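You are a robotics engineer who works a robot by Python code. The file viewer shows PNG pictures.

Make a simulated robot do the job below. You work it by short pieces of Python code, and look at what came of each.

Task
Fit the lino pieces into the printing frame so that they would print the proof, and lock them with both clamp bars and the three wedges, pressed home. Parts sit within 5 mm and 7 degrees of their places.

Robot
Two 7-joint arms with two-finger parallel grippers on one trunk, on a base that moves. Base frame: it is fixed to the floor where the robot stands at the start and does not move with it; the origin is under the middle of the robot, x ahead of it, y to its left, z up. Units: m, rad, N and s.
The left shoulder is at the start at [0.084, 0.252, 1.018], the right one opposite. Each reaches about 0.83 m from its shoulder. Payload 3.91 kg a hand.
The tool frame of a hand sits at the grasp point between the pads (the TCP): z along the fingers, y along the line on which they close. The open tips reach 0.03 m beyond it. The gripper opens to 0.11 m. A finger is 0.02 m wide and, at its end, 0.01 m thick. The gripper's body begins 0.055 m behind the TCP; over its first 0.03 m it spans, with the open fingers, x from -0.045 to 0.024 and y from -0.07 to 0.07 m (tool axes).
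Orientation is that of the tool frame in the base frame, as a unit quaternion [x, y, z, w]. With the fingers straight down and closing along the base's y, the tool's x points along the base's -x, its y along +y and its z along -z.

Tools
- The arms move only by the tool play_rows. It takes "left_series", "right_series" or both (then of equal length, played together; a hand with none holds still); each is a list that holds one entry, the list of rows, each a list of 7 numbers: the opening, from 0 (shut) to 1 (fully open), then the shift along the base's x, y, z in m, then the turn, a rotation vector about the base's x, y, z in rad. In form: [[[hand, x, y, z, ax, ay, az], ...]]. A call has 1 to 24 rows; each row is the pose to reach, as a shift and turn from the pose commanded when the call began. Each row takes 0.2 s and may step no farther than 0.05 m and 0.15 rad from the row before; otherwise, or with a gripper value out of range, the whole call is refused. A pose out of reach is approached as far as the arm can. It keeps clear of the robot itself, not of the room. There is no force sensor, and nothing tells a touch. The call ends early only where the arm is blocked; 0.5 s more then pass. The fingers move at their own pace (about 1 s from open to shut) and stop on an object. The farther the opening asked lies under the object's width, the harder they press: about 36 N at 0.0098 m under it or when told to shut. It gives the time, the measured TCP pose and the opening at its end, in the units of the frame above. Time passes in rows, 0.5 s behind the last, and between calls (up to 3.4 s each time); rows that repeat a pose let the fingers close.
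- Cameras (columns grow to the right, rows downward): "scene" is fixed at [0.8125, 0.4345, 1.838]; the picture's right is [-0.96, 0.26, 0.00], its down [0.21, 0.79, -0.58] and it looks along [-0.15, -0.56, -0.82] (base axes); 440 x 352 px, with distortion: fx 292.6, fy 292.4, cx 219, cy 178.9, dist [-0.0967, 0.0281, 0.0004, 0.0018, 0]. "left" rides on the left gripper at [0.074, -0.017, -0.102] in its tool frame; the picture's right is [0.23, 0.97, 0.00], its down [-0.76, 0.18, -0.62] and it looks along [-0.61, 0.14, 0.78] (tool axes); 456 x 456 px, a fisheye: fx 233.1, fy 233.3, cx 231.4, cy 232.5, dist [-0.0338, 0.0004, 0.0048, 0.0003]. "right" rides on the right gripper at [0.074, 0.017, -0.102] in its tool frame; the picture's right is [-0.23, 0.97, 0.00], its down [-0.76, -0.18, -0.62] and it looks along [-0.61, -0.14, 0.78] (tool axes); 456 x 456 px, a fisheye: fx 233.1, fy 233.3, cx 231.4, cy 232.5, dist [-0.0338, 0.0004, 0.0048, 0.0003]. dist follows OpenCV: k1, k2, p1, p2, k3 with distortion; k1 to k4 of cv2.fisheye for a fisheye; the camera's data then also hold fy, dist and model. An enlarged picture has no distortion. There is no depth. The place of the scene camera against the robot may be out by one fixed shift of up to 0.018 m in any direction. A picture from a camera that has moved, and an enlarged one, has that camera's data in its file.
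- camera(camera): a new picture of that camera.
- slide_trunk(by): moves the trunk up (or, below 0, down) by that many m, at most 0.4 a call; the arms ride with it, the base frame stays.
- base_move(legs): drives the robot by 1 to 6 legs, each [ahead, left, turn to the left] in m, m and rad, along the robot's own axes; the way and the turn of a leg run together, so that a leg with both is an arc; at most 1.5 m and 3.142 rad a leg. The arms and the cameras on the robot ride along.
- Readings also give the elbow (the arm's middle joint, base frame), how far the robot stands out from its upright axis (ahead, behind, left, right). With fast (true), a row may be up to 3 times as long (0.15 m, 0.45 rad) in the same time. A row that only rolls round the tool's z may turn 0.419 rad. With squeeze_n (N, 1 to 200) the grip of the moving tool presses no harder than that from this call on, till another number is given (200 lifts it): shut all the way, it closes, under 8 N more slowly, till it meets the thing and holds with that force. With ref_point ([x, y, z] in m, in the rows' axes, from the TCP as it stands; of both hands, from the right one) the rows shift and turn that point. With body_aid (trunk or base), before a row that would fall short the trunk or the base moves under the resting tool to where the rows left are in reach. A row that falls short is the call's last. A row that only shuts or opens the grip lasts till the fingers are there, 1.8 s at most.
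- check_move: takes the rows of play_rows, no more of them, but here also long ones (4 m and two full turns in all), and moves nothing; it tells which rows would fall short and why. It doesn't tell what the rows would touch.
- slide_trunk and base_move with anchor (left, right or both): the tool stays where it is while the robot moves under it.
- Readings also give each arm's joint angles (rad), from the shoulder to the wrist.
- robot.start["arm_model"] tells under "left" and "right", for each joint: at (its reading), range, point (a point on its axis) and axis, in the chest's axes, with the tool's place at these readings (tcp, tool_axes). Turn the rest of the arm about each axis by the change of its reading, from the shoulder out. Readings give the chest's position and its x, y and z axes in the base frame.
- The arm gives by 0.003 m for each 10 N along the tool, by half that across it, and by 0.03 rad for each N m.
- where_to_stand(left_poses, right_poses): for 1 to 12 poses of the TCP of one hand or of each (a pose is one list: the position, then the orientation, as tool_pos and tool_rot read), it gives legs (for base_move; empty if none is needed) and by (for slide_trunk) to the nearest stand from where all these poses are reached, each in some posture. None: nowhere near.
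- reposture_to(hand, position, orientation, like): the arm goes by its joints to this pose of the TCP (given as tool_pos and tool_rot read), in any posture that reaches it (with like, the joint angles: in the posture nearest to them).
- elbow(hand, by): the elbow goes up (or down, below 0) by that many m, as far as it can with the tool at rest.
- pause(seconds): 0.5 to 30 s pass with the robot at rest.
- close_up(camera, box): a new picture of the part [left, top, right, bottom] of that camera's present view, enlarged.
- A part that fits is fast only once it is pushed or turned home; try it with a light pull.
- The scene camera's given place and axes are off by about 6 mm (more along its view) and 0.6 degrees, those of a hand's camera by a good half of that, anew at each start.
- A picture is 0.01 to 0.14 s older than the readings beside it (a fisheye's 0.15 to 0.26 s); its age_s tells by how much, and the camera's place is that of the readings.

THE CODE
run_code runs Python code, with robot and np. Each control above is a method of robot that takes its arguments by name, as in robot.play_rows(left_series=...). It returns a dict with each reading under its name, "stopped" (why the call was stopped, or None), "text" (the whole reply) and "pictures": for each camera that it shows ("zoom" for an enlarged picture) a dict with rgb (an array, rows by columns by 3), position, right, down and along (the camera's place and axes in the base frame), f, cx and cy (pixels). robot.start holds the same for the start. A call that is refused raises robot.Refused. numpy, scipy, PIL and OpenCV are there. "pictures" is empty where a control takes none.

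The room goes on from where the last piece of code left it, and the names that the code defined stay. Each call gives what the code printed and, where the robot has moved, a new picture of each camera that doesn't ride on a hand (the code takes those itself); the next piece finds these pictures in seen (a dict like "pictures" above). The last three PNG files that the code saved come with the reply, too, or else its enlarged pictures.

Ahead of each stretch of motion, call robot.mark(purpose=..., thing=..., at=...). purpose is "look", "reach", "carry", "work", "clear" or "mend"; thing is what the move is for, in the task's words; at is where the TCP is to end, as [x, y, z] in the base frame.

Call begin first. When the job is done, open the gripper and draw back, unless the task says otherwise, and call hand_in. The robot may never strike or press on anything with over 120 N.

Request:
begin()

```text
The code runs in /workdir/runs/start0.
time: 0.0
left_tool_pos: [0.3578, 0.073, 1.1462]
left_tool_rot: [0.0, 1.0, 0.0, 0.0]
left_grip_width: 0.11
left_joint angles: [2.704, 0.361, -1.148, 1.747, 2.227, -2.011, 1.649]
left_elbow: [0.3532, 0.3449, 1.1883]
right_tool_pos: [0.4103, -0.2803, 1.1348]
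right_tool_rot: [0.0, 1.0, 0.0, 0.001]
right_grip_width: 0.1101
right_joint angles: [0.347, 2.393, 0.784, 1.78, 2.431, -1.7, 0.712]
right_elbow: [0.1707, -0.4623, 1.2649]
trunk travel left (down, up): [-0.278, 0.236]
robot x, y, heading: [0.0001, -0.0016, 0.001]
stands out: [0.464, 0.318, 0.414, 0.544]
chest position: [0.067, 0.0008, 1.0293]
chest axes: [[0.8217, 0.0, -0.5699], [0.0, 1.0, 0.0], [0.5699, 0.0, 0.8217]]
at 0 s; pictures: scene
```

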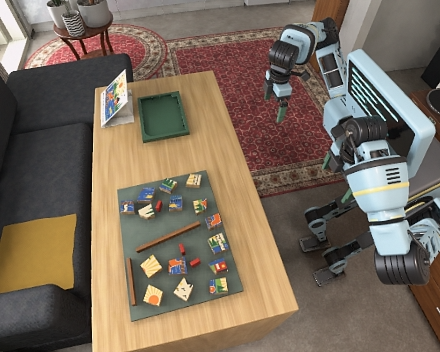

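```python
from PIL import Image
import cv2
print({k:(v if k not in('pictures','arm_model') else '...') for k,v in robot.start.items()})
print(robot.start['arm_model'])
def save(p,name):
    Image.fromarray(np.asarray(p['rgb']).astype(np.uint8)).save(name)
a=robot.close_up(camera='scene',box=[110,165,250,330]); 
print(a['text']); print({k:v for k,v in a['pictures']['zoom'].items() if k!='rgb'}, a['pictures']['zoom']['rgb'].shape)
save(a['pictures']['zoom'],'a.png')
b=robot.close_up(camera='scene',box=[90,60,200,150]); save(b['pictures']['zoom'],'b.png')
c=robot.close_up(camera='scene',box=[92,65,142,130]); save(c['pictures']['zoom'],'c.png')
```

```text
{'stopped': None, 'text': 'time: 0.0\nleft_tool_pos: [0.3578, 0.073, 1.1462]\nleft_tool_rot: [0.0, 1.0, 0.0, 0.0]\nleft_grip_width: 0.11\nleft_joint angles: [2.704, 0.361, -1.148, 1.747, 2.227, -2.011, 1.649]\nleft_elbow: [0.3532, 0.3449, 1.1883]\nright_tool_pos: [0.4103, -0.2803, 1.1348]\nright_tool_rot: [0.0, 1.0, 0.0, 0.001]\nright_grip_width: 0.1101\nright_joint angles: [0.347, 2.393, 0.784, 1.78, 2.431, -1.7, 0.712]\nright_elbow: [0.1707, -0.4623, 1.2649]\ntrunk travel left (down, up): [-0.278, 0.236]\nrobot x, y, heading: [0.0001, -0.0016, 0.001]\nstands out: [0.464, 0.318, 0.414, 0.544]\nchest position: [0.067, 0.0008, 1.0293]\nchest axes: [[0.8217, 0.0, -0.5699], [0.0, 1.0, 0.0], [0.5699, 0.0, 0.8217]]', 'time': 0.0, 'left_tool_pos': [0.3578, 0.073, 1.1462], 'left_tool_rot': [0.0, 1.0, 0.0, 0.0], 'left_grip_width': 0.11, 'left_joint angles': [2.704, 0.361, -1.148, 1.747, 2.227, -2.011, 1.649], 'left_elbow': [0.3532, 0.3449, 1.1883], 'right_tool_pos': [0.4103, -0.2803, 1.1348], 'right_tool_rot': [0.0, 1.0, 0.0, 0.001], 'right_grip_width': 0.1101, 'right_joint angles': [0.347, 2.393, 0.784, 1.78, 2.431, -1.7, 0.712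], 'right_elbow': [0.1707, -0.4623, 1.2649], 'trunk travel left (down, up)': [-0.278, 0.236], 'robot x, y, heading': [0.0001, -0.0016, 0.001], 'stands out': [0.464, 0.318, 0.414, 0.544], 'chest position': [0.067, 0.0008, 1.0293], 'chest axes': [[0.8217, 0.0, -0.5699], [0.0, 1.0, 0.0], [0.5699, 0.0, 0.8217]], 'pictures': '...', 'arm_model': '...'}
{'left': {'at': [2.70282, 0.36093, -1.14825, 1.74795, 2.22774, -2.00992, 1.64951], 'range': [[-1.15192, 2.96706], [-0.40143, 2.56563], [-2.56563, 2.56563], [0.03491, 2.51327], [-2.86234, 2.86234], [-2.00713, 2.00713], [-3.00197, 3.00197]], 'point': [[0.02, 0.182, 0.0], [0.02, 0.252, 0.0], [0.0597, 0.2873, 0.0846], [0.1452, 0.3439, 0.2958], [0.1262, 0.2612, 0.3537], [0.0633, 0.0727, 0.4183], [0.0947, 0.0727, 0.3732]], 'axis': [[0.0, -1.0, 0.0], [-0.9053, 0.0, 0.4248], [-0.3974, -0.3532, -0.8469], [0.8872, -0.3836, -0.2563], [0.3008, 0.9021, -0.3093], [-0.8189, 0.078, -0.5686], [-0.5703, 0.0004, 0.8214]], 'slides': [False, False, False, False, False, False, False], 'tcp': [0.1717, 0.0726, 0.2623], 'tool_axes': [[-0.8214, -0.0006, -0.5703], [-0.0003, 1.0, -0.0007], [0.5703, -0.0004, -0.8214]]}, 'right': {'at': [0.34802, 2.3932, 0.784, 1.78093, 2.43072, -1.70013, 0.71209], 'range': [[-1.15192, 2.96706], [-0.40143, 2.56563], [-2.56563, 2.56563], [0.03491, 2.51327], [-2.86234, 2.86234], [-2.00713, 2.00713], [-3.00197, 3.00197]], 'point': [[0.02, -0.182, 0.0], [0.02, -0.252, 0.0], [-0.0049, -0.3199, 0.0688], [-0.0481, -0.4629, 0.25], [0.0011, -0.416, 0.3271], [0.1145, -0.2806, 0.4387], [0.1459, -0.2806, 0.3935]], 'axis': [[0.0, -1.0, 0.0], [-0.9401, 0.0, -0.341], [-0.2499, -0.6805, 0.6889], [-0.8281, 0.5189, 0.2122], [0.5429, 0.648, 0.5342], [0.5365, -0.757, 0.3731], [0.5707, -0.0003, -0.8212]], 'slides': [False, False, False, False, False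, False, False], 'tcp': [0.2229, -0.2807, 0.2827], 'tool_axes': [[-0.8212, 0.0, -0.5707], [0.0002, 1.0, -0.0003], [0.5707, -0.0003, -0.8212]]}}
2.05 times; it has an f, cx and cy of its own
{'position': array([0.8125, 0.4345, 1.838 ]), 'right': array([-0.9647,  0.2633,  0.    ]), 'down': array([ 0.2148,  0.7871, -0.5781]), 'along': array([-0.1522, -0.5577, -0.8159]), 'f': 599.3, 'cx': 303.8, 'cy': 28.8, 'age_s': 0.039} (351, 440, 3)
at 0 s; pictures: a.png, b.png, c.png
```

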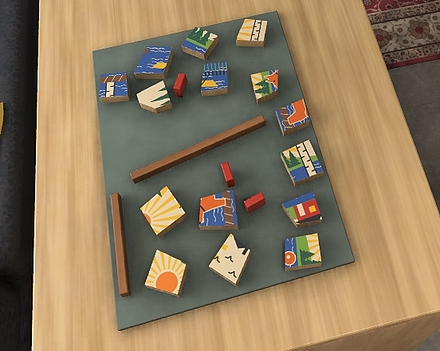

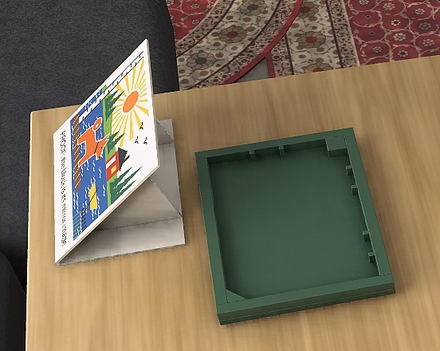

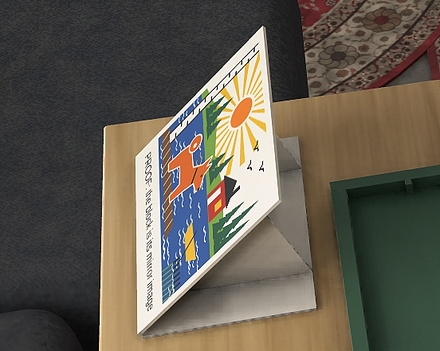

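```python
Z={}
def zoom(cam,box,name):
    r=robot.close_up(camera=cam,box=box); p=r['pictures']['zoom']; Z[name]=p
    print(name,r['text'],p['rgb'].shape,p['f'],p['cx'],p['cy'])
    im=Image.fromarray(np.asarray(p['rgb']).astype(np.uint8)); im=im.resize((im.width*2,im.height*2),Image.LANCZOS); im.save(name+'.png')
    return p
zoom('scene',[112,168,185,226],'m1'); zoom('scene',[160,168,233,226],'m2'); zoom('scene',[168,205,241,263],'m3')
```

```text
m1 5.88 times; it has an f, cx and cy of its own (351, 440, 3) 1719.7 640.0 67.2
m2 5.99 times; it has an f, cx and cy of its own (351, 440, 3) 1752.7 355.9 65.9
m3 5.95 times; it has an f, cx and cy of its own (351, 440, 3) 1739.6 307.7 -155.3
at 0 s; pictures: m1.png, m2.png, m3.png
```

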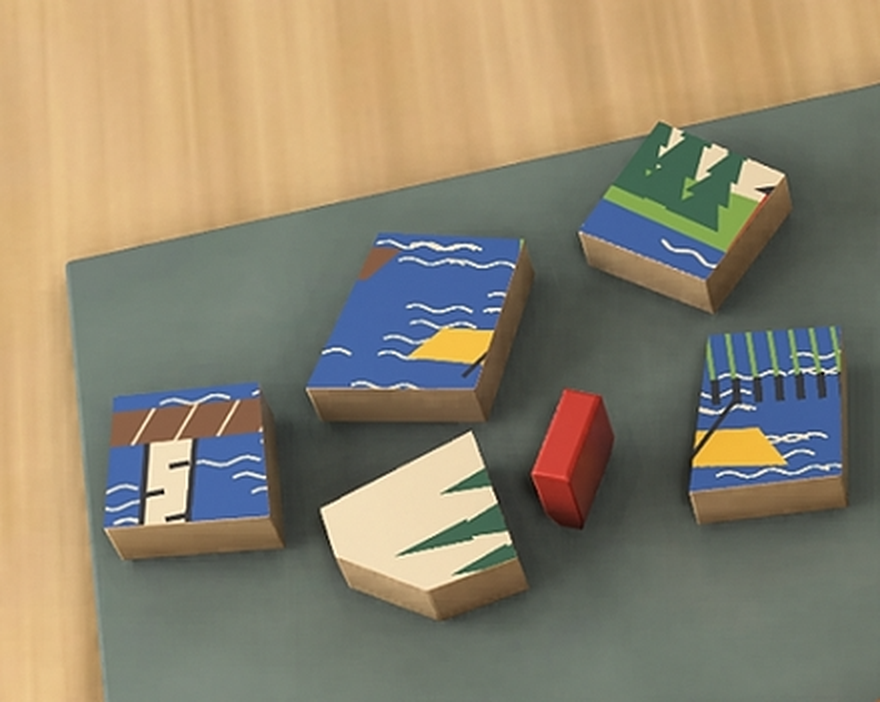

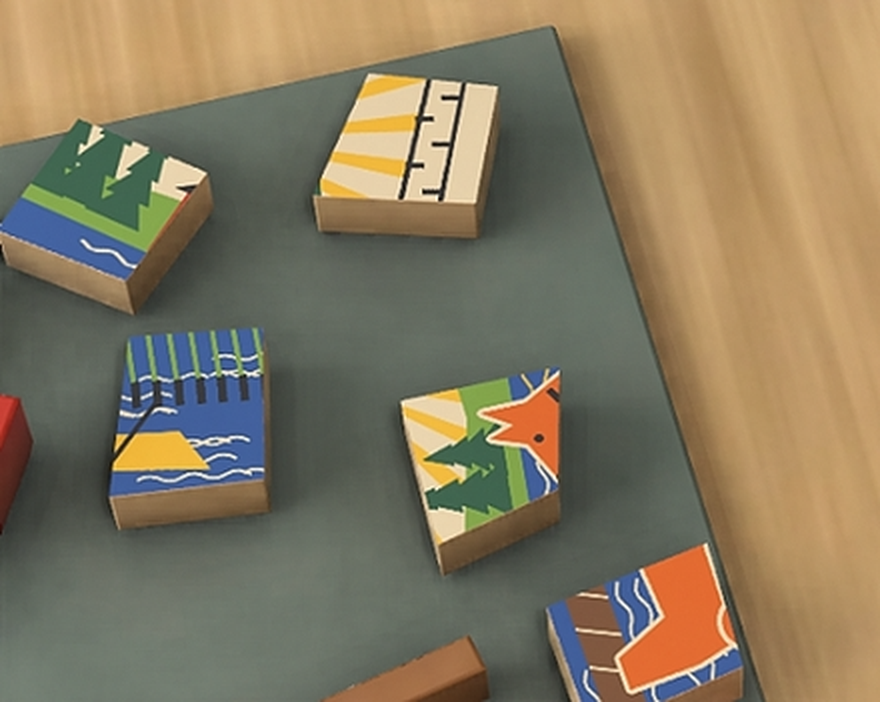

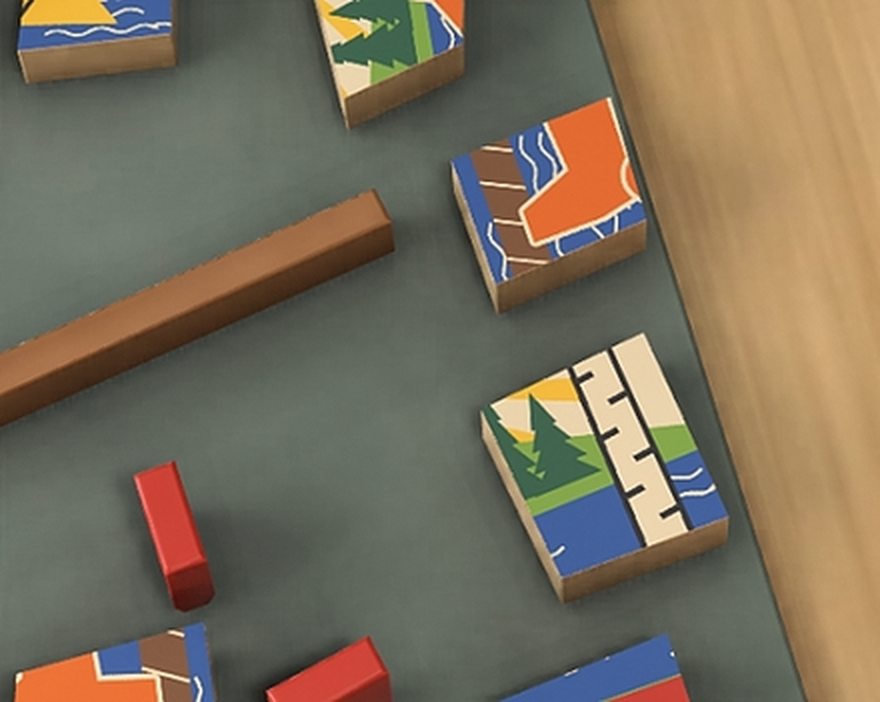

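```python
zoom('scene',[165,245,238,303],'m4'); zoom('scene',[125,250,198,308],'m5'); zoom('scene',[128,86,201,144],'fr')
```

```text
m4 5.82 times; it has an f, cx and cy of its own (351, 440, 3) 1704.0 324.9 -387.3
m5 5.71 times; it has an f, cx and cy of its own (351, 440, 3) 1672.2 557.2 -409.3
fr 5.86 times; it has an f, cx and cy of its own (351, 440, 3) 1714.0 545.0 555.7
at 0 s; pictures: m4.png, m5.png, fr.png
```

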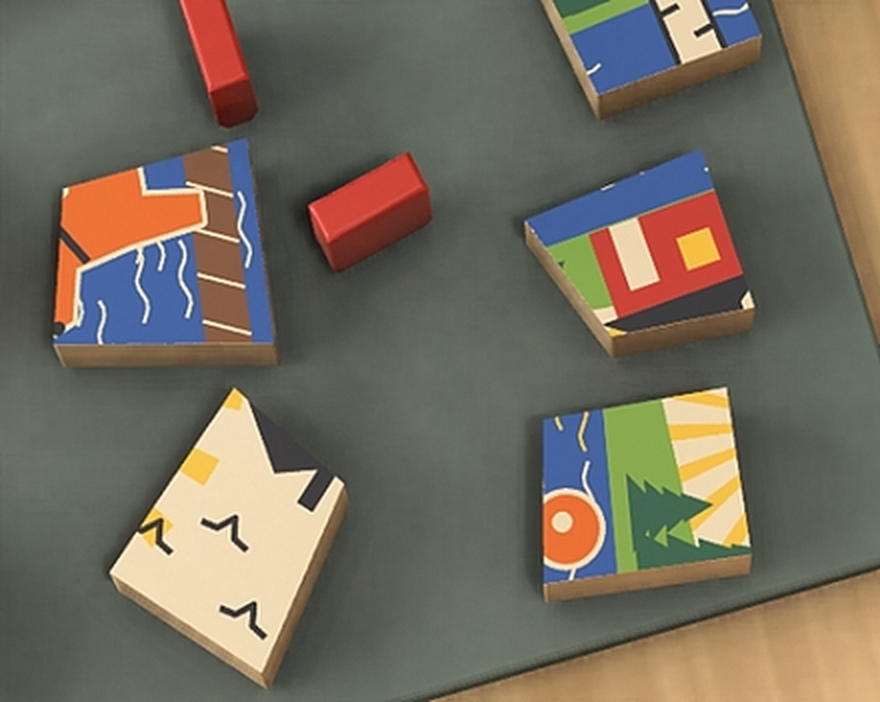

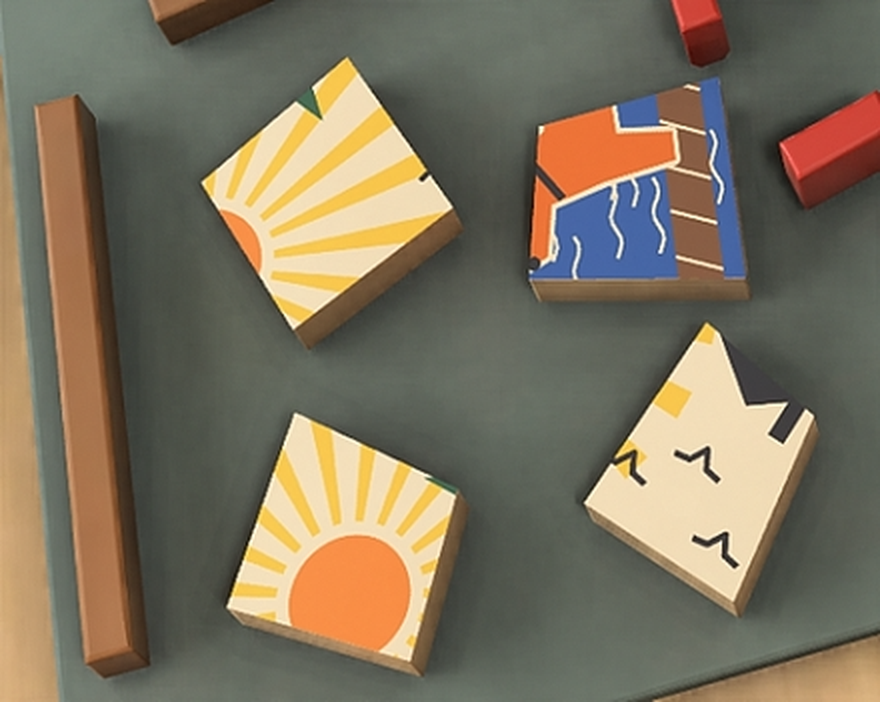

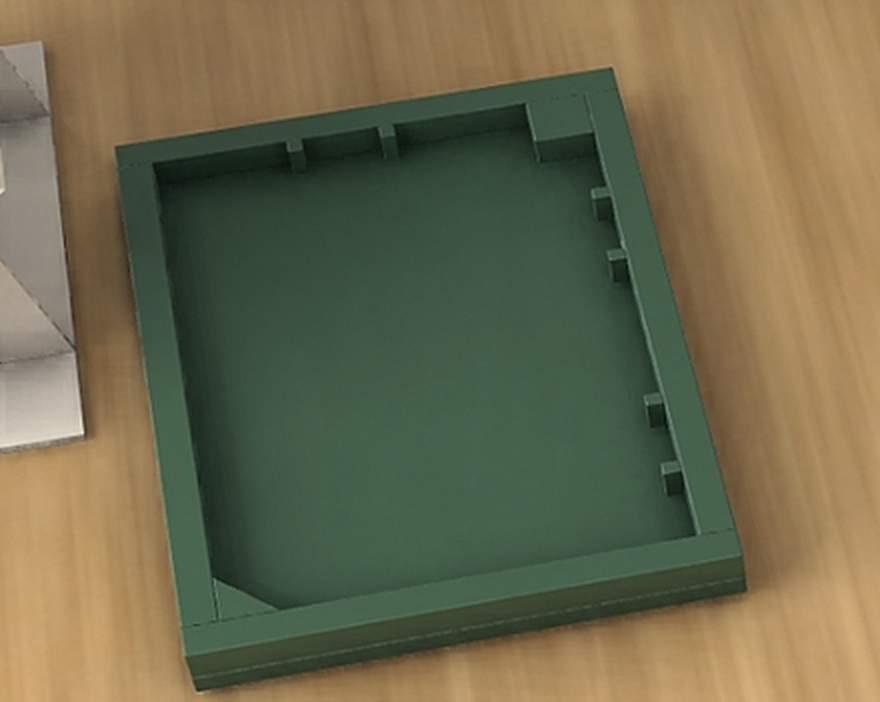

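```python
zoom('scene',[92,66,140,128],'pr')
for c in ['left','right']:
    r=robot.camera(camera=c); p=r['pictures'][c]; Z[c+'0']=p
    print({k:v for k,v in p.items() if k!='rgb'})
    Image.fromarray(p['rgb']).resize((912,912),Image.LANCZOS).save(c+'0.png')
```

```text
pr 5.36 times; it has an f, cx and cy of its own (351, 440, 3) 1568.5 786.6 626.7
{'position': array([0.2861, 0.0562, 1.2485]), 'right': array([-0.2276,  0.9737, -0.    ]), 'down': array([0.7606, 0.1777, 0.6244]), 'along': array([ 0.608 ,  0.1421, -0.7811]), 'f': 233.1, 'cx': 231.4, 'cy': 232.5, 'fy': 233.3, 'dist': array([-0.0338,  0.0004,  0.0048,  0.0003]), 'model': 'fisheye', 'age_s': 0.209}
{'position': array([ 0.3392, -0.2635,  1.237 ]), 'right': array([ 2.265e-01,  9.740e-01, -2.000e-04]), 'down': array([ 0.7613, -0.177 ,  0.6238]), 'along': array([ 0.6075, -0.1414, -0.7817]), 'f': 233.1, 'cx': 231.4, 'cy': 232.5, 'fy': 233.3, 'dist': array([-0.0338,  0.0004,  0.0048,  0.0003]), 'model': 'fisheye', 'age_s': 0.226}
at 0 s; pictures: pr.png, left0.png, right0.png
```

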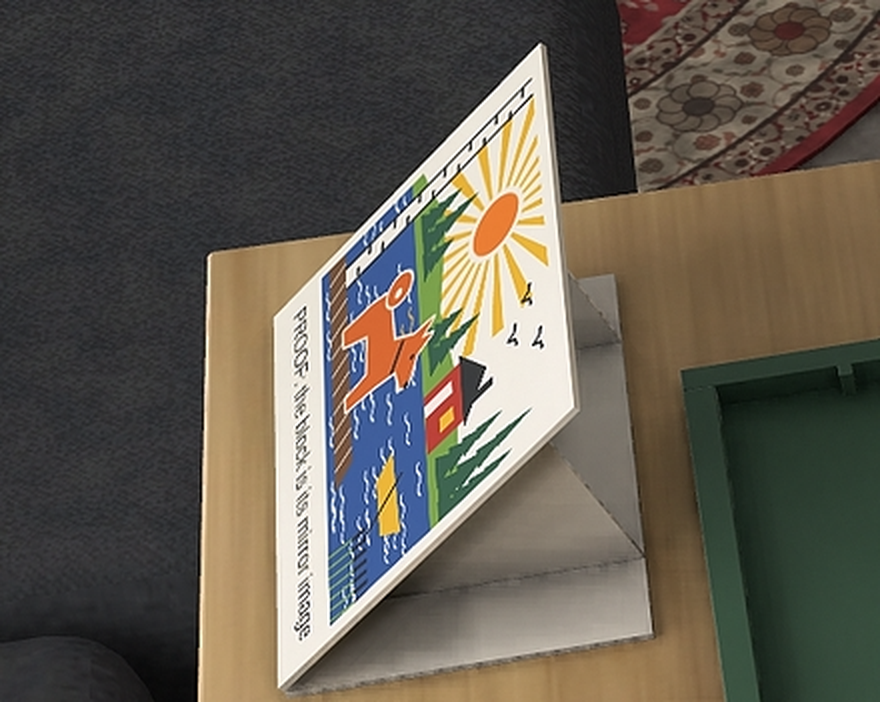

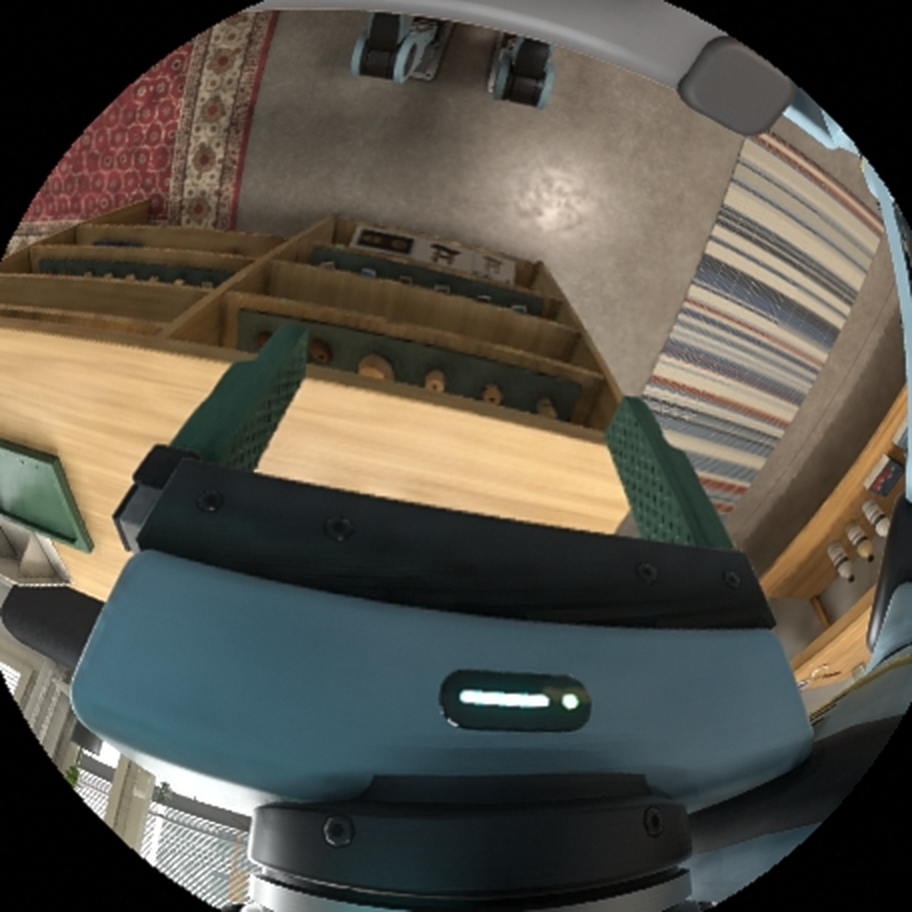

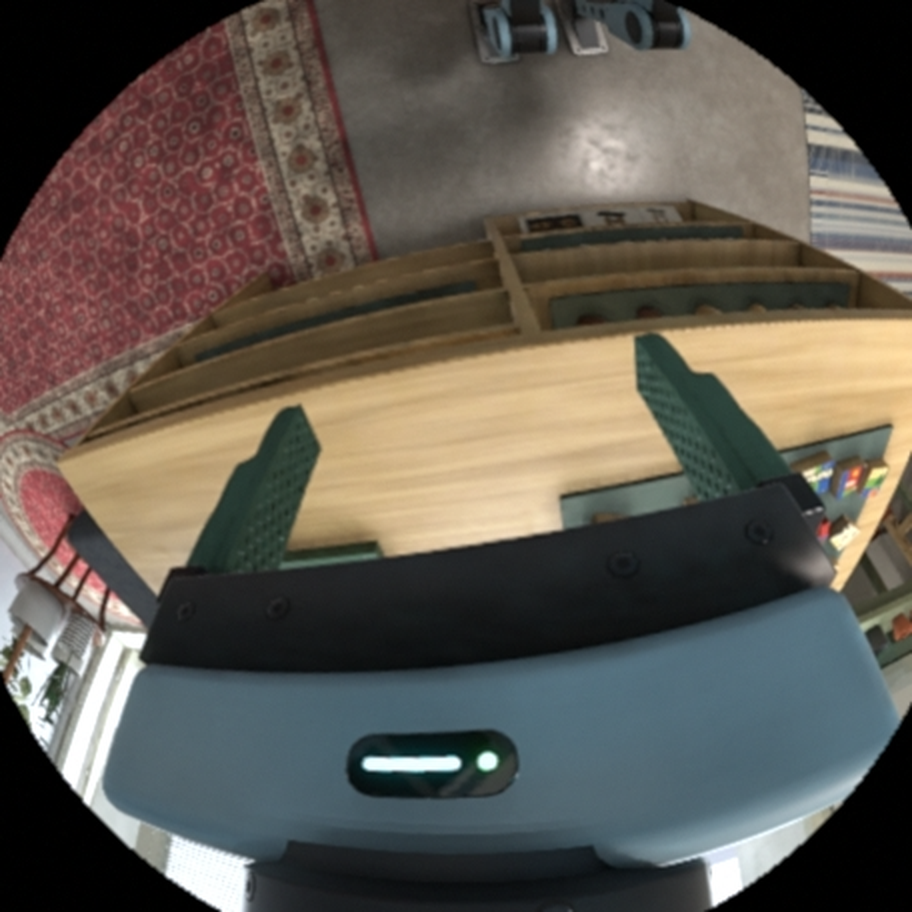

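```python
from scipy.spatial.transform import Rotation as Rot
from scipy.optimize import least_squares
def ray(p,u,v):
    x=(u-p['cx'])/p['f']; y=(v-p['cy'])/p.get('fy',p['f'])
    if p.get('model')=='fisheye':
        k=p['dist']; td=np.hypot(x,y); t=td
        for _ in range(20):
            t=t-(t*(1+k[0]*t**2+k[1]*t**4+k[2]*t**6+k[3]*t**8)-td)/(1+3*k[0]*t**2+5*k[1]*t**4+7*k[2]*t**6+9*k[3]*t**8)
        s=np.sin(t)/max(td,1e-9); d=np.array([x*s,y*s,np.cos(t)])
    elif 'dist' in p and p['dist'] is not None:
        q=cv2.undistortPoints(np.array([[[x,y]]],float),np.eye(3),np.array(p['dist']))[0,0]; d=np.array([q[0],q[1],1])
    else: d=np.array([x,y,1.])
    D=d[0]*np.array(p['right'])+d[1]*np.array(p['down'])+d[2]*np.array(p['along'])
    return np.array(p['position']),D/np.linalg.norm(D)
def proj(p,P):
    P=np.asarray(P,float); d=P-np.array(p['position'])
    X=d@np.array(p['right']);Y=d@np.array(p['down']);Zc=d@np.array(p['along'])
    if p.get('model')=='fisheye':
        k=p['dist']; r=np.hypot(X,Y); t=np.arctan2(r,Zc); td=t*(1+k[0]*t**2+k[1]*t**4+k[2]*t**6+k[3]*t**8); s=td/np.maximum(r,1e-9); x=X*s;y=Y*s
    else:
        x=X/Zc;y=Y/Zc
        if p.get('dist') is not None:
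            k1,k2,p1,p2,k3=p['dist']; r2=x*x+y*y; a=1+k1*r2+k2*r2**2+k3*r2**3
            x,y=x*a+2*p1*x*y+p2*(r2+2*x*x), y*a+p1*(r2+2*y*y)+2*p2*x*y
    return np.stack([p['cx']+p['f']*x,p['cy']+p.get('fy',p['f'])*y],-1)
def onz(p,u,v,z):
    o,d=ray(p,u,v); return o+d*(z-o[2])/d[2]
def tri(*rs):
    A=np.zeros((3,3));b=np.zeros(3)
    for o,d in rs:
        M=np.eye(3)-np.outer(d,d);A+=M;b+=M@o
    P=np.linalg.solve(A,b); return P,[round(float(np.linalg.norm(np.cross(P-o,d))),4) for o,d in rs]
h=lambda u:(u+.5)/2-.5
print(tri(ray(Z['right0'],h(561),h(496)),ray(Z['m2'],h(555),h(27))))
sc=robot.start['pictures']['scene']
A=a['pictures']['zoom']
print(tri(ray(Z['right0'],h(892),h(425)),ray(A,354.5,261)))
print(tri(ray(Z['right0'],h(60),h(459)),ray(sc,213,70.5)))
print(tri(ray(Z['right0'],h(379),h(543)),ray(Z['fr'],h(738),h(530)),ray(Z['left0'],h(55),h(455))))
```

```text
(array([ 0.67132958, -0.24744733,  0.90188765]), [0.0127, 0.0127])
(array([0.67167585, 0.22730805, 0.89172591]), [0.0046, 0.0046])
(array([ 0.48320005, -0.89941179,  0.88260581]), [0.0216, 0.0216])
(array([ 0.69529458, -0.45942407,  0.89467505]), [0.016, 0.0356, 0.0223])
at 0 s; pictures: none, as the robot has not moved
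```

```python
def ortho(p,z,x0,x1,y0,y1,res=0.0004):
    # picture: up=+x, left=+y
    xs=np.arange(x1,x0,-res); ys=np.arange(y1,y0,-res)
    X,Y=np.meshgrid(xs,ys,indexing='ij'); P=np.stack([X,Y,np.full_like(X,z)],-1)
    uv=proj(p,P).astype(np.float32)
    im=cv2.remap(np.asarray(p['rgb']).astype(np.uint8),uv[...,0],uv[...,1],cv2.INTER_CUBIC)
    H,W=p['rgb'].shape[:2]
    w=np.minimum(np.minimum(uv[...,0],W-1-uv[...,0]),np.minimum(uv[...,1],H-1-uv[...,1]))
    return im,w
def mosaic(ps,z,x0,x1,y0,y1,res=0.0004):
    out=None
    for p in ps:
        im,w=ortho(p,z,x0,x1,y0,y1,res)
        if out is None: out=im.copy();best=w.copy()
        else:
            m=w>best; out[m]=im[m]; best[m]=w[m]
    return out
zoom('scene',[135,205,208,263],'m6');zoom('scene',[115,215,188,273],'m7');zoom('scene',[115,270,188,328],'m8');zoom('scene',[178,255,251,313],'m9')
M=mosaic([Z['m%d'%i] for i in range(1,10)],0.91,0.64,1.04,-0.27,0.26,0.0004)
Image.fromarray(M).save('M.png')
F=mosaic([Z['fr']],0.915,0.66,0.96,-0.82,-0.42,0.0004); Image.fromarray(F).save('F.png')
# proof rectified
src=np.array([[541,44],[577,409],[279,688],[274,317]],np.float32)/2
dst=np.array([[0,0],[1000,0],[1000,750],[0,750]],np.float32)
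Pr=cv2.warpPerspective(Z['pr']['rgb'],cv2.getPerspectiveTransform(src,dst),(1000,750),flags=cv2.INTER_CUBIC)
Image.fromarray(Pr[:,::-1]).save('P.png')
```

```text
m6 5.90 times; it has an f, cx and cy of its own (351, 440, 3) 1726.7 504.8 -154.1
m7 5.84 times; it has an f, cx and cy of its own (351, 440, 3) 1707.6 621.6 -211.5
m8 5.60 times; it has an f, cx and cy of its own (351, 440, 3) 1639.2 610.6 -516.3
m9 5.80 times; it has an f, cx and cy of its own (351, 440, 3) 1696.5 247.5 -444.4
at 0 s; pictures: M.png, F.png, P.png
```

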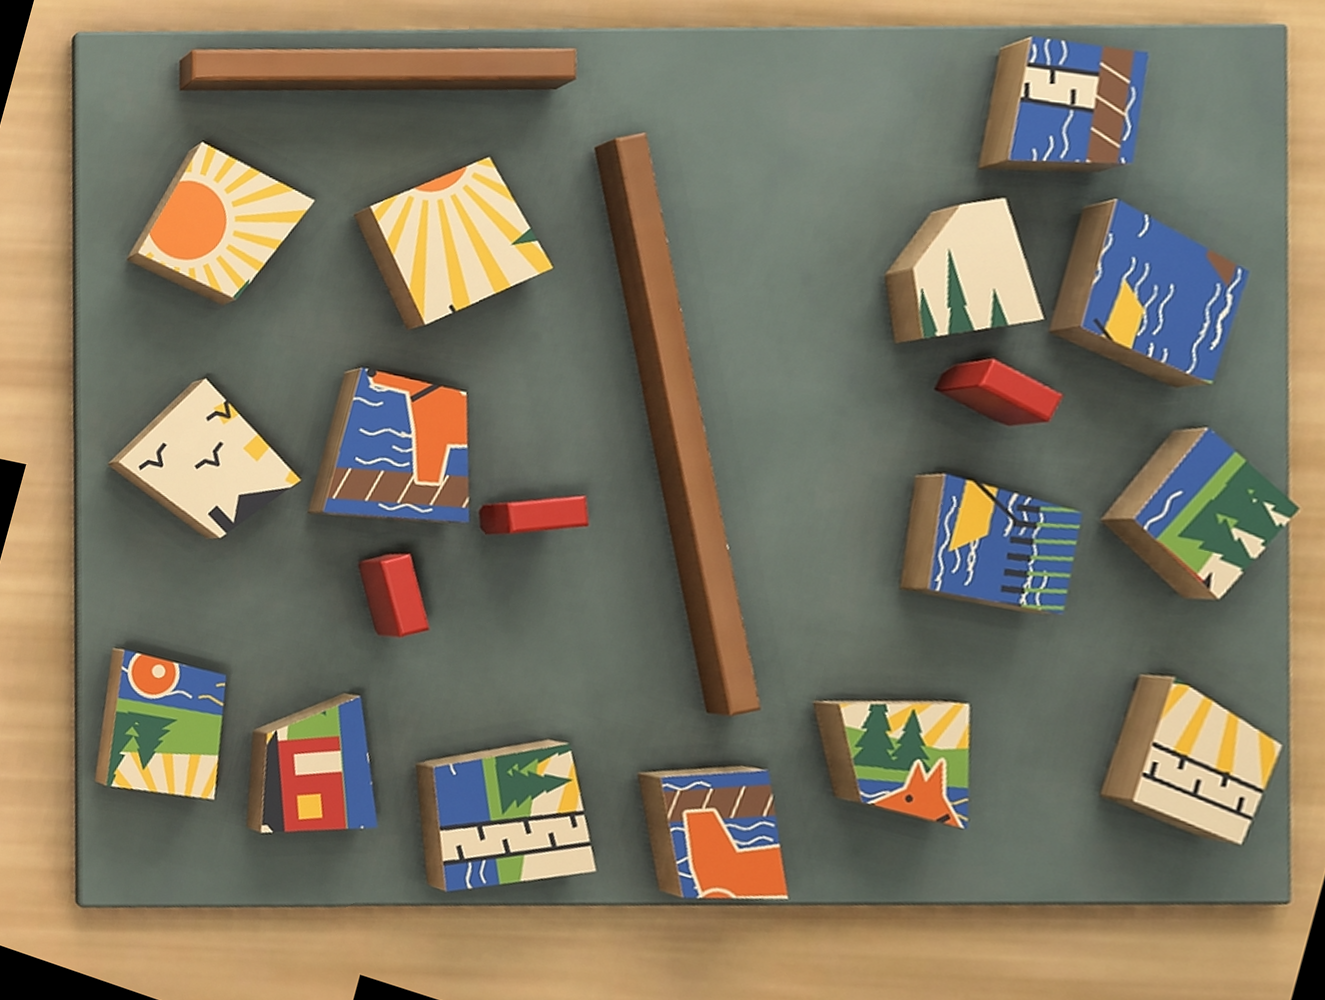

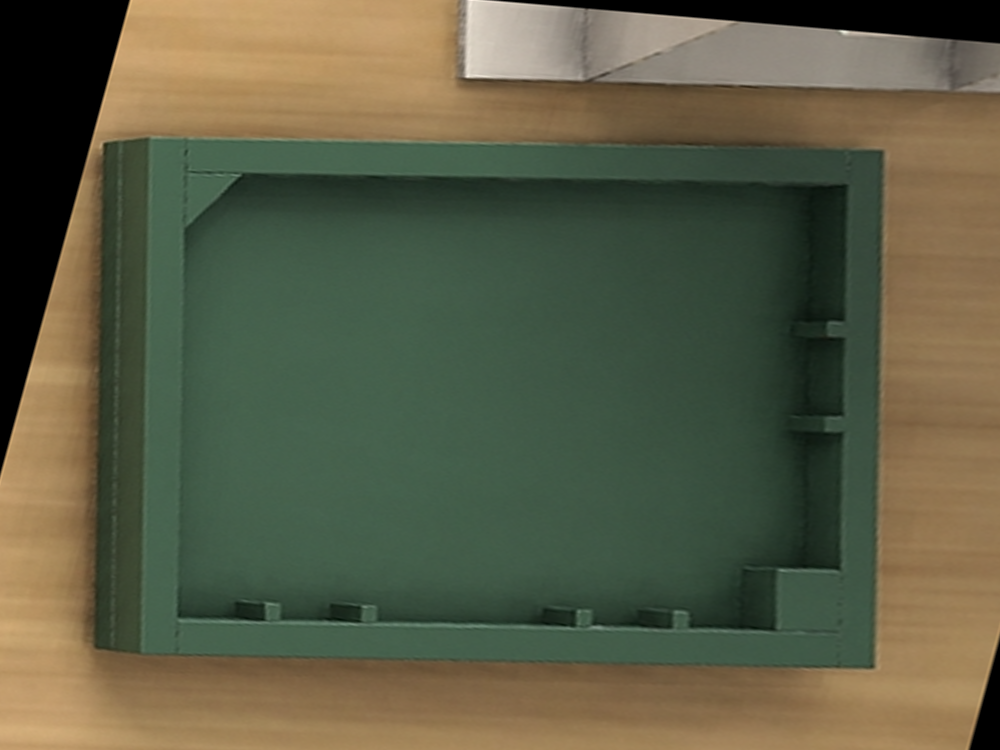

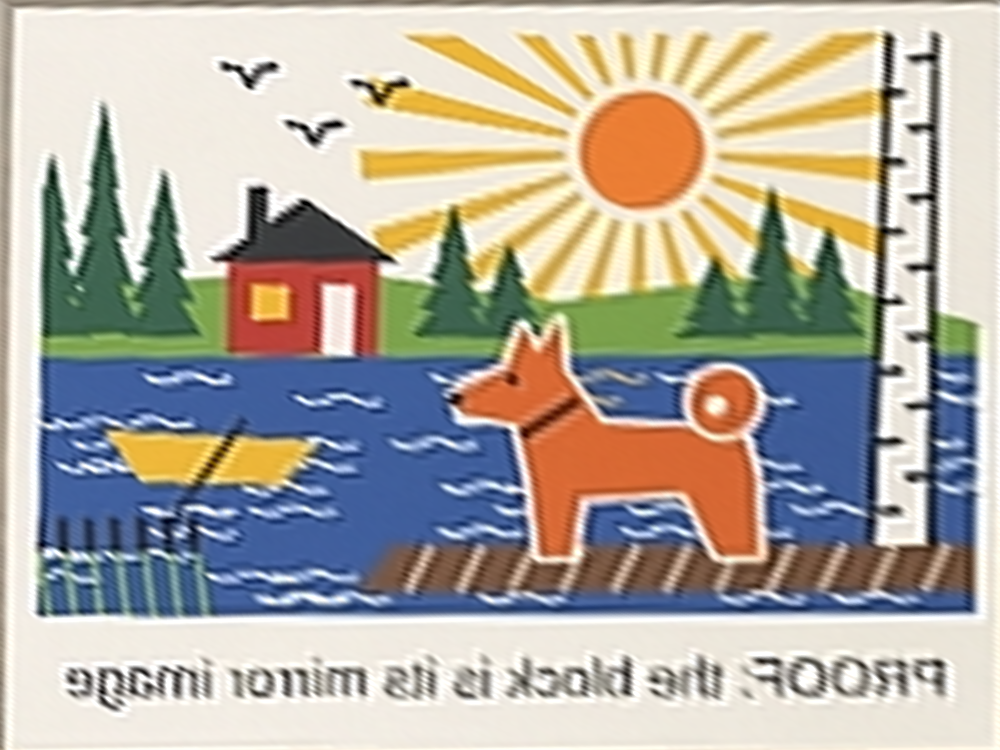

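```python
pix={
(0,0):[(946,205),(1005,198),(1044,319),(921,339),(912,269)],
(0,1):[(122,462),(207,379),(301,481),(222,538)],
(0,2):[(425,325),(370,209),(491,157),(553,267)],
(0,3):[(204,142),(315,200),(236,300),(141,252)],
(0,4):[(1282,745),(1243,844),(1135,803),(1175,677)],
(1,0):[(1299,510),(1219,599),(1136,518),(1209,428)],
(1,1):[(262,830),(266,733),(360,696),(378,828)],
(1,2):[(838,702),(969,702),(968,829),(861,800)],
(1,3):[(215,799),(108,785),(123,649),(226,671)],
(1,4):[(571,749),(596,871),(445,890),(435,767)],
(2,0):[(930,590),(945,474),(1082,512),(1063,613)],
(2,1):[(1082,327),(1117,199),(1249,270),(1212,384)],
(2,2):[(360,368),(467,370),(469,522),(325,513)],
(2,3):[(788,898),(678,896),(660,776),(770,768)],
(2,4):[(1010,160),(1032,37),(1149,52),(1133,164)]}
keys=sorted(pix)
def R2(a): return np.array([[np.cos(a),-np.sin(a)],[np.sin(a),np.cos(a)]])
def assemble(pts):
    # pts: dict key-> corners in (u right, v down) plane
    def unpack(x):
        V=x[:48].reshape(4,6,2); T=x[48:93].reshape(15,3); return V,T
    def res(x):
        V,T=unpack(x); r=[]
        for i,k in enumerate(keys):
            c=np.array(pts[k],float); q=(c-c.mean(0))@R2(T[i,2]).T+T[i,:2]
            a,b=k; tg=[V[a,b],V[a,b+1],V[a+1,b+1],V[a+1,b]]
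            for j in range(4):
                if k==(0,0) and j==0: r+= [q[0,1],q[4,0]]
                else: r+=list(q[j]-tg[j])
        r+=list(3*V[0,:,1])+list(3*V[:,0,0])+list(3*(V[3,:,1]-V[3,:,1].mean()))+list(3*(V[:,5,0]-V[:,5,0].mean()))
        return np.array(r)
    s=np.linalg.norm(np.subtract(pts[(2,4)][0],pts[(2,4)][1]))
    V0=np.array([[[j*s,i*s] for j in range(6)] for i in range(4)],float)
    T0=[]
    for k in keys:
        c=np.array(pts[k],float); e=c[1]-c[0]+c[2]-c[3]; T0.append([(k[1]+.5)*s,(k[0]+.5)*s,-np.arctan2(e[1],e[0])])
    o=least_squares(res,np.r_[V0.ravel(),np.ravel(T0)]); return unpack(o.x)+(o.fun,)
V,T,f=assemble(pix)
print(np.round(V*.4,1)); print(np.abs(f).max()*.4,f.std()*.4); print(np.degrees(T[:,2]).round(1))
out=np.zeros((900,1300,3),np.uint8)
for i,k in enumerate(keys):
    c=np.array(pix[k],float); R=R2(T[i,2]); t=T[i,:2]-R@c.mean(0)
    A_=np.c_[R,t]*2; A_[:,2]+=30
    w=cv2.warpAffine(M,A_,(1300,900),flags=cv2.INTER_CUBIC); m=np.zeros((900,1300),np.uint8); cv2.fillPoly(m,[np.round(c@A_[:,:2].T+A_[:,2]).astype(np.int32)],1); out[m>0]=w[m>0]
Image.fromarray(out).save('asm.png')
zoom('scene',[250,130,440,300],'rb')
for uv in [(298,309),(213,70.5),(96,89),(93,351)]: print(onz(sc,*uv,0.89))
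dn=[0,1,0,0]
print(robot.where_to_stand(right_poses=[[0.88,-0.52,0.94]+dn,[0.75,-0.73,0.94]+dn,[0.88,-0.73,0.94]+dn,[1.0,-0.17,0.94]+dn])['text'])
print(robot.where_to_stand(right_poses=[[0.88,-0.52,0.94]+dn,[0.75,-0.73,0.94]+dn,[0.88,-0.73,0.94]+dn,[1.0,-0.17,0.94]+dn,[1.01,0.11,0.94]+dn,[0.95,0.17,0.94]+dn])['text'])
```

```text
[[[ 0.000e+00  0.000e+00]
  [ 4.120e+01  1.000e-01]
  [ 8.900e+01 -0.000e+00]
  [ 1.408e+02 -0.000e+00]
  [ 1.913e+02 -0.000e+00]
  [ 2.341e+02 -0.000e+00]]

 [[ 0.000e+00  5.120e+01]
  [ 4.900e+01  5.080e+01]
  [ 8.770e+01  5.590e+01]
  [ 1.393e+02  5.100e+01]
  [ 1.827e+02  5.000e+01]
  [ 2.341e+02  4.600e+01]]

 [[-0.000e+00  1.000e+02]
  [ 4.640e+01  9.770e+01]
  [ 9.980e+01  9.510e+01]
  [ 1.428e+02  1.002e+02]
  [ 1.848e+02  1.051e+02]
  [ 2.341e+02  1.072e+02]]

 [[-0.000e+00  1.545e+02]
  [ 4.070e+01  1.545e+02]
  [ 8.770e+01  1.545e+02]
  [ 1.447e+02  1.547e+02]
  [ 1.890e+02  1.544e+02]
  [ 2.342e+02  1.545e+02]]]
3.675664951369106 0.5653152086185663
[   8.5   43.9  115.   -28.1 -111.8 -131.9   94.7   -5.6  171.9  -83.3
   80.    72.4   -0.8 -175.2   82.6]
rb 1.95 times; it has an f, cx and cy of its own (351, 440, 3) 570.2 -34.4 100.3
[0.5308796  0.32352736 0.89      ]
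[ 0.47576265 -0.92599187  0.89      ]
[ 1.10791815 -0.94382863  0.89      ]
[1.15036485 0.28053366 0.89      ]
legs: [[0.225, -0.375, 0.0], [0.0, 0.0, 1.047]]
by: 0.0
legs: None
by: None
at 0 s; pictures: scene, asm.png, rb.png
```

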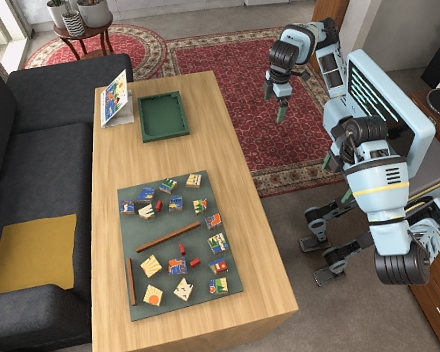

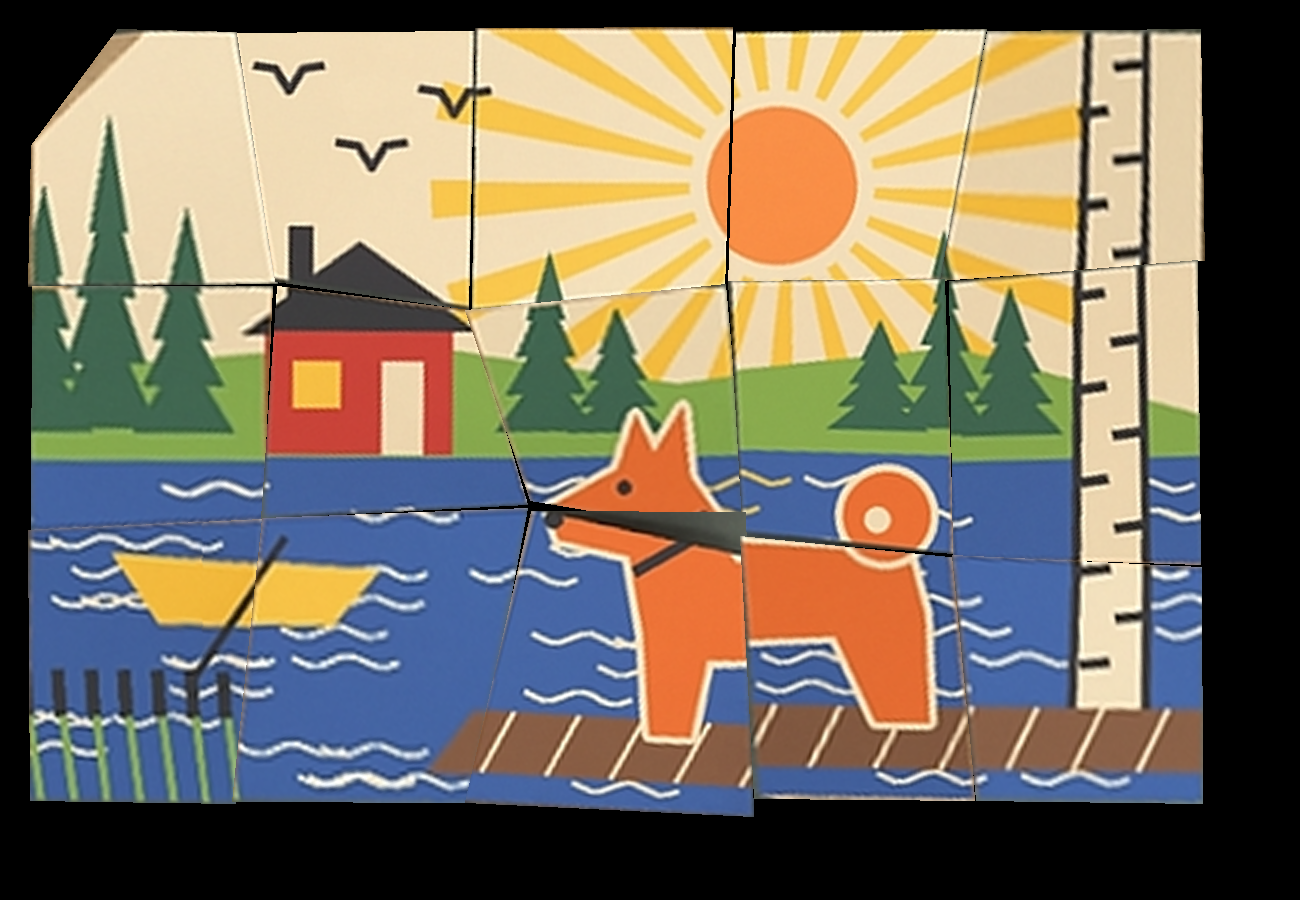

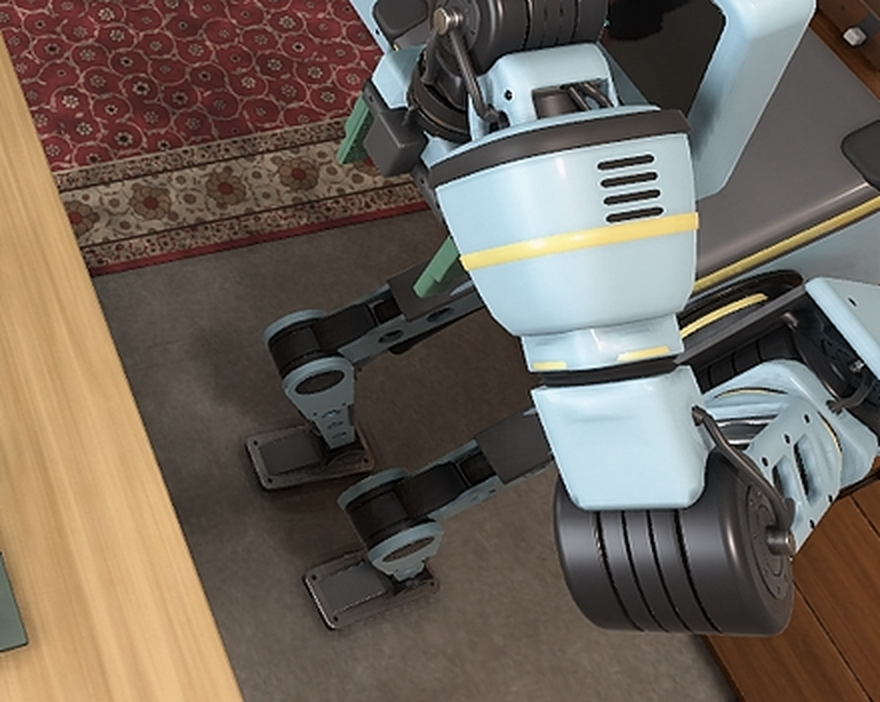

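```python
print('knees',tri(ray(Z['rb'],h(295),h(335)),ray(Z['left0'],h(383),h(50))),tri(ray(Z['rb'],h(378),h(492)),ray(Z['left0'],h(524),h(70))))
print('toes',onz(Z['rb'],h(245),h(440),0.02),onz(Z['rb'],h(305),h(570),0.02))
for nm,pts in [('right0',[(60,459),(300,382),(520,341),(700,324),(900,317)]),('left0',[(10,330),(160,345),(400,385),(600,434)])]:
    for uv in pts: print(nm,onz(Z[nm],h(uv[0]),h(uv[1]),0.89).round(3))
zoom('scene',[255,85,328,143],'g1');zoom('scene',[300,150,373,208],'g2');zoom('right',[0,120,456,330],'r1')
for ps in [[[0.88,-0.52,0.94],[0.75,-0.73,0.94],[0.88,-0.73,0.94]],[[1.0,-0.17,0.94]],[[1.01,0.11,0.94]],[[1.01,0.11,0.94],[1.0,-0.17,0.94],[0.73,0.19,0.94],[0.73,-0.22,0.94]]]:
    print(ps,robot.where_to_stand(right_poses=[p+dn for p in ps])['text'],robot.where_to_stand(left_poses=[p+dn for p in ps])['text'])
```

```text
knees (array([ 0.14521076, -0.11980951,  0.50904924]), [0.0239, 0.0239]) (array([0.13808848, 0.09563895, 0.50728061]), [0.0212, 0.0212])
toes [ 0.09028584 -0.18729569  0.02      ] [0.09012226 0.04132258 0.02      ]
right0 [ 0.477 -0.845  0.89 ]
right0 [ 0.485 -0.445  0.89 ]
right0 [ 0.494 -0.253  0.89 ]
right0 [ 0.504 -0.093  0.89 ]
right0 [0.514 0.19  0.89 ]
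left0 [ 0.486 -0.456  0.89 ]
left0 [ 0.487 -0.198  0.89 ]
left0 [0.49  0.047 0.89 ]
left0 [0.497 0.241 0.89 ]
g1 5.84 times; it has an f, cx and cy of its own (351, 440, 3) 1709.0 -210.4 560.7
g2 5.77 times; it has an f, cx and cy of its own (351, 440, 3) 1687.9 -470.2 175.0
r1 0.49 times; it has an f, cx and cy of its own (456, 456, 3) 115.2 246.9 246.9
[[0.88, -0.52, 0.94], [0.75, -0.73, 0.94], [0.88, -0.73, 0.94]] legs: [[0.225, -0.375, 0.0], [0.0, 0.0, 0.524]]
by: 0.0 legs: [[0.3, -0.6, 0.0], [0.0, 0.0, -0.524]]
by: 0.1
[[1.0, -0.17, 0.94]] legs: [[0.225, 0.075, 0.0], [0.0, 0.0, 1.047]]
by: 0.1 legs: [[0.3, -0.525, 0.0], [0.0, 0.0, -0.524]]
by: 0.1
[[1.01, 0.11, 0.94]] legs: [[0.225, 0.15, 0.0], [0.0, 0.0, 1.047]]
by: 0.0 legs: [[0.225, 0.075, 0.0], [0.0, 0.0, -1.047]]
by: 0.0
[[1.01, 0.11, 0.94], [1.0, -0.17, 0.94], [0.73, 0.19, 0.94], [0.73, -0.22, 0.94]] legs: [[0.225, 0.075, 0.0], [0.0, 0.0, 1.047]]
by: 0.0 legs: [[0.225, 0.075, 0.0], [0.0, 0.0, -1.047]]
by: 0.0
at 0 s; pictures: scene, g1.png, g2.png, r1.png
```

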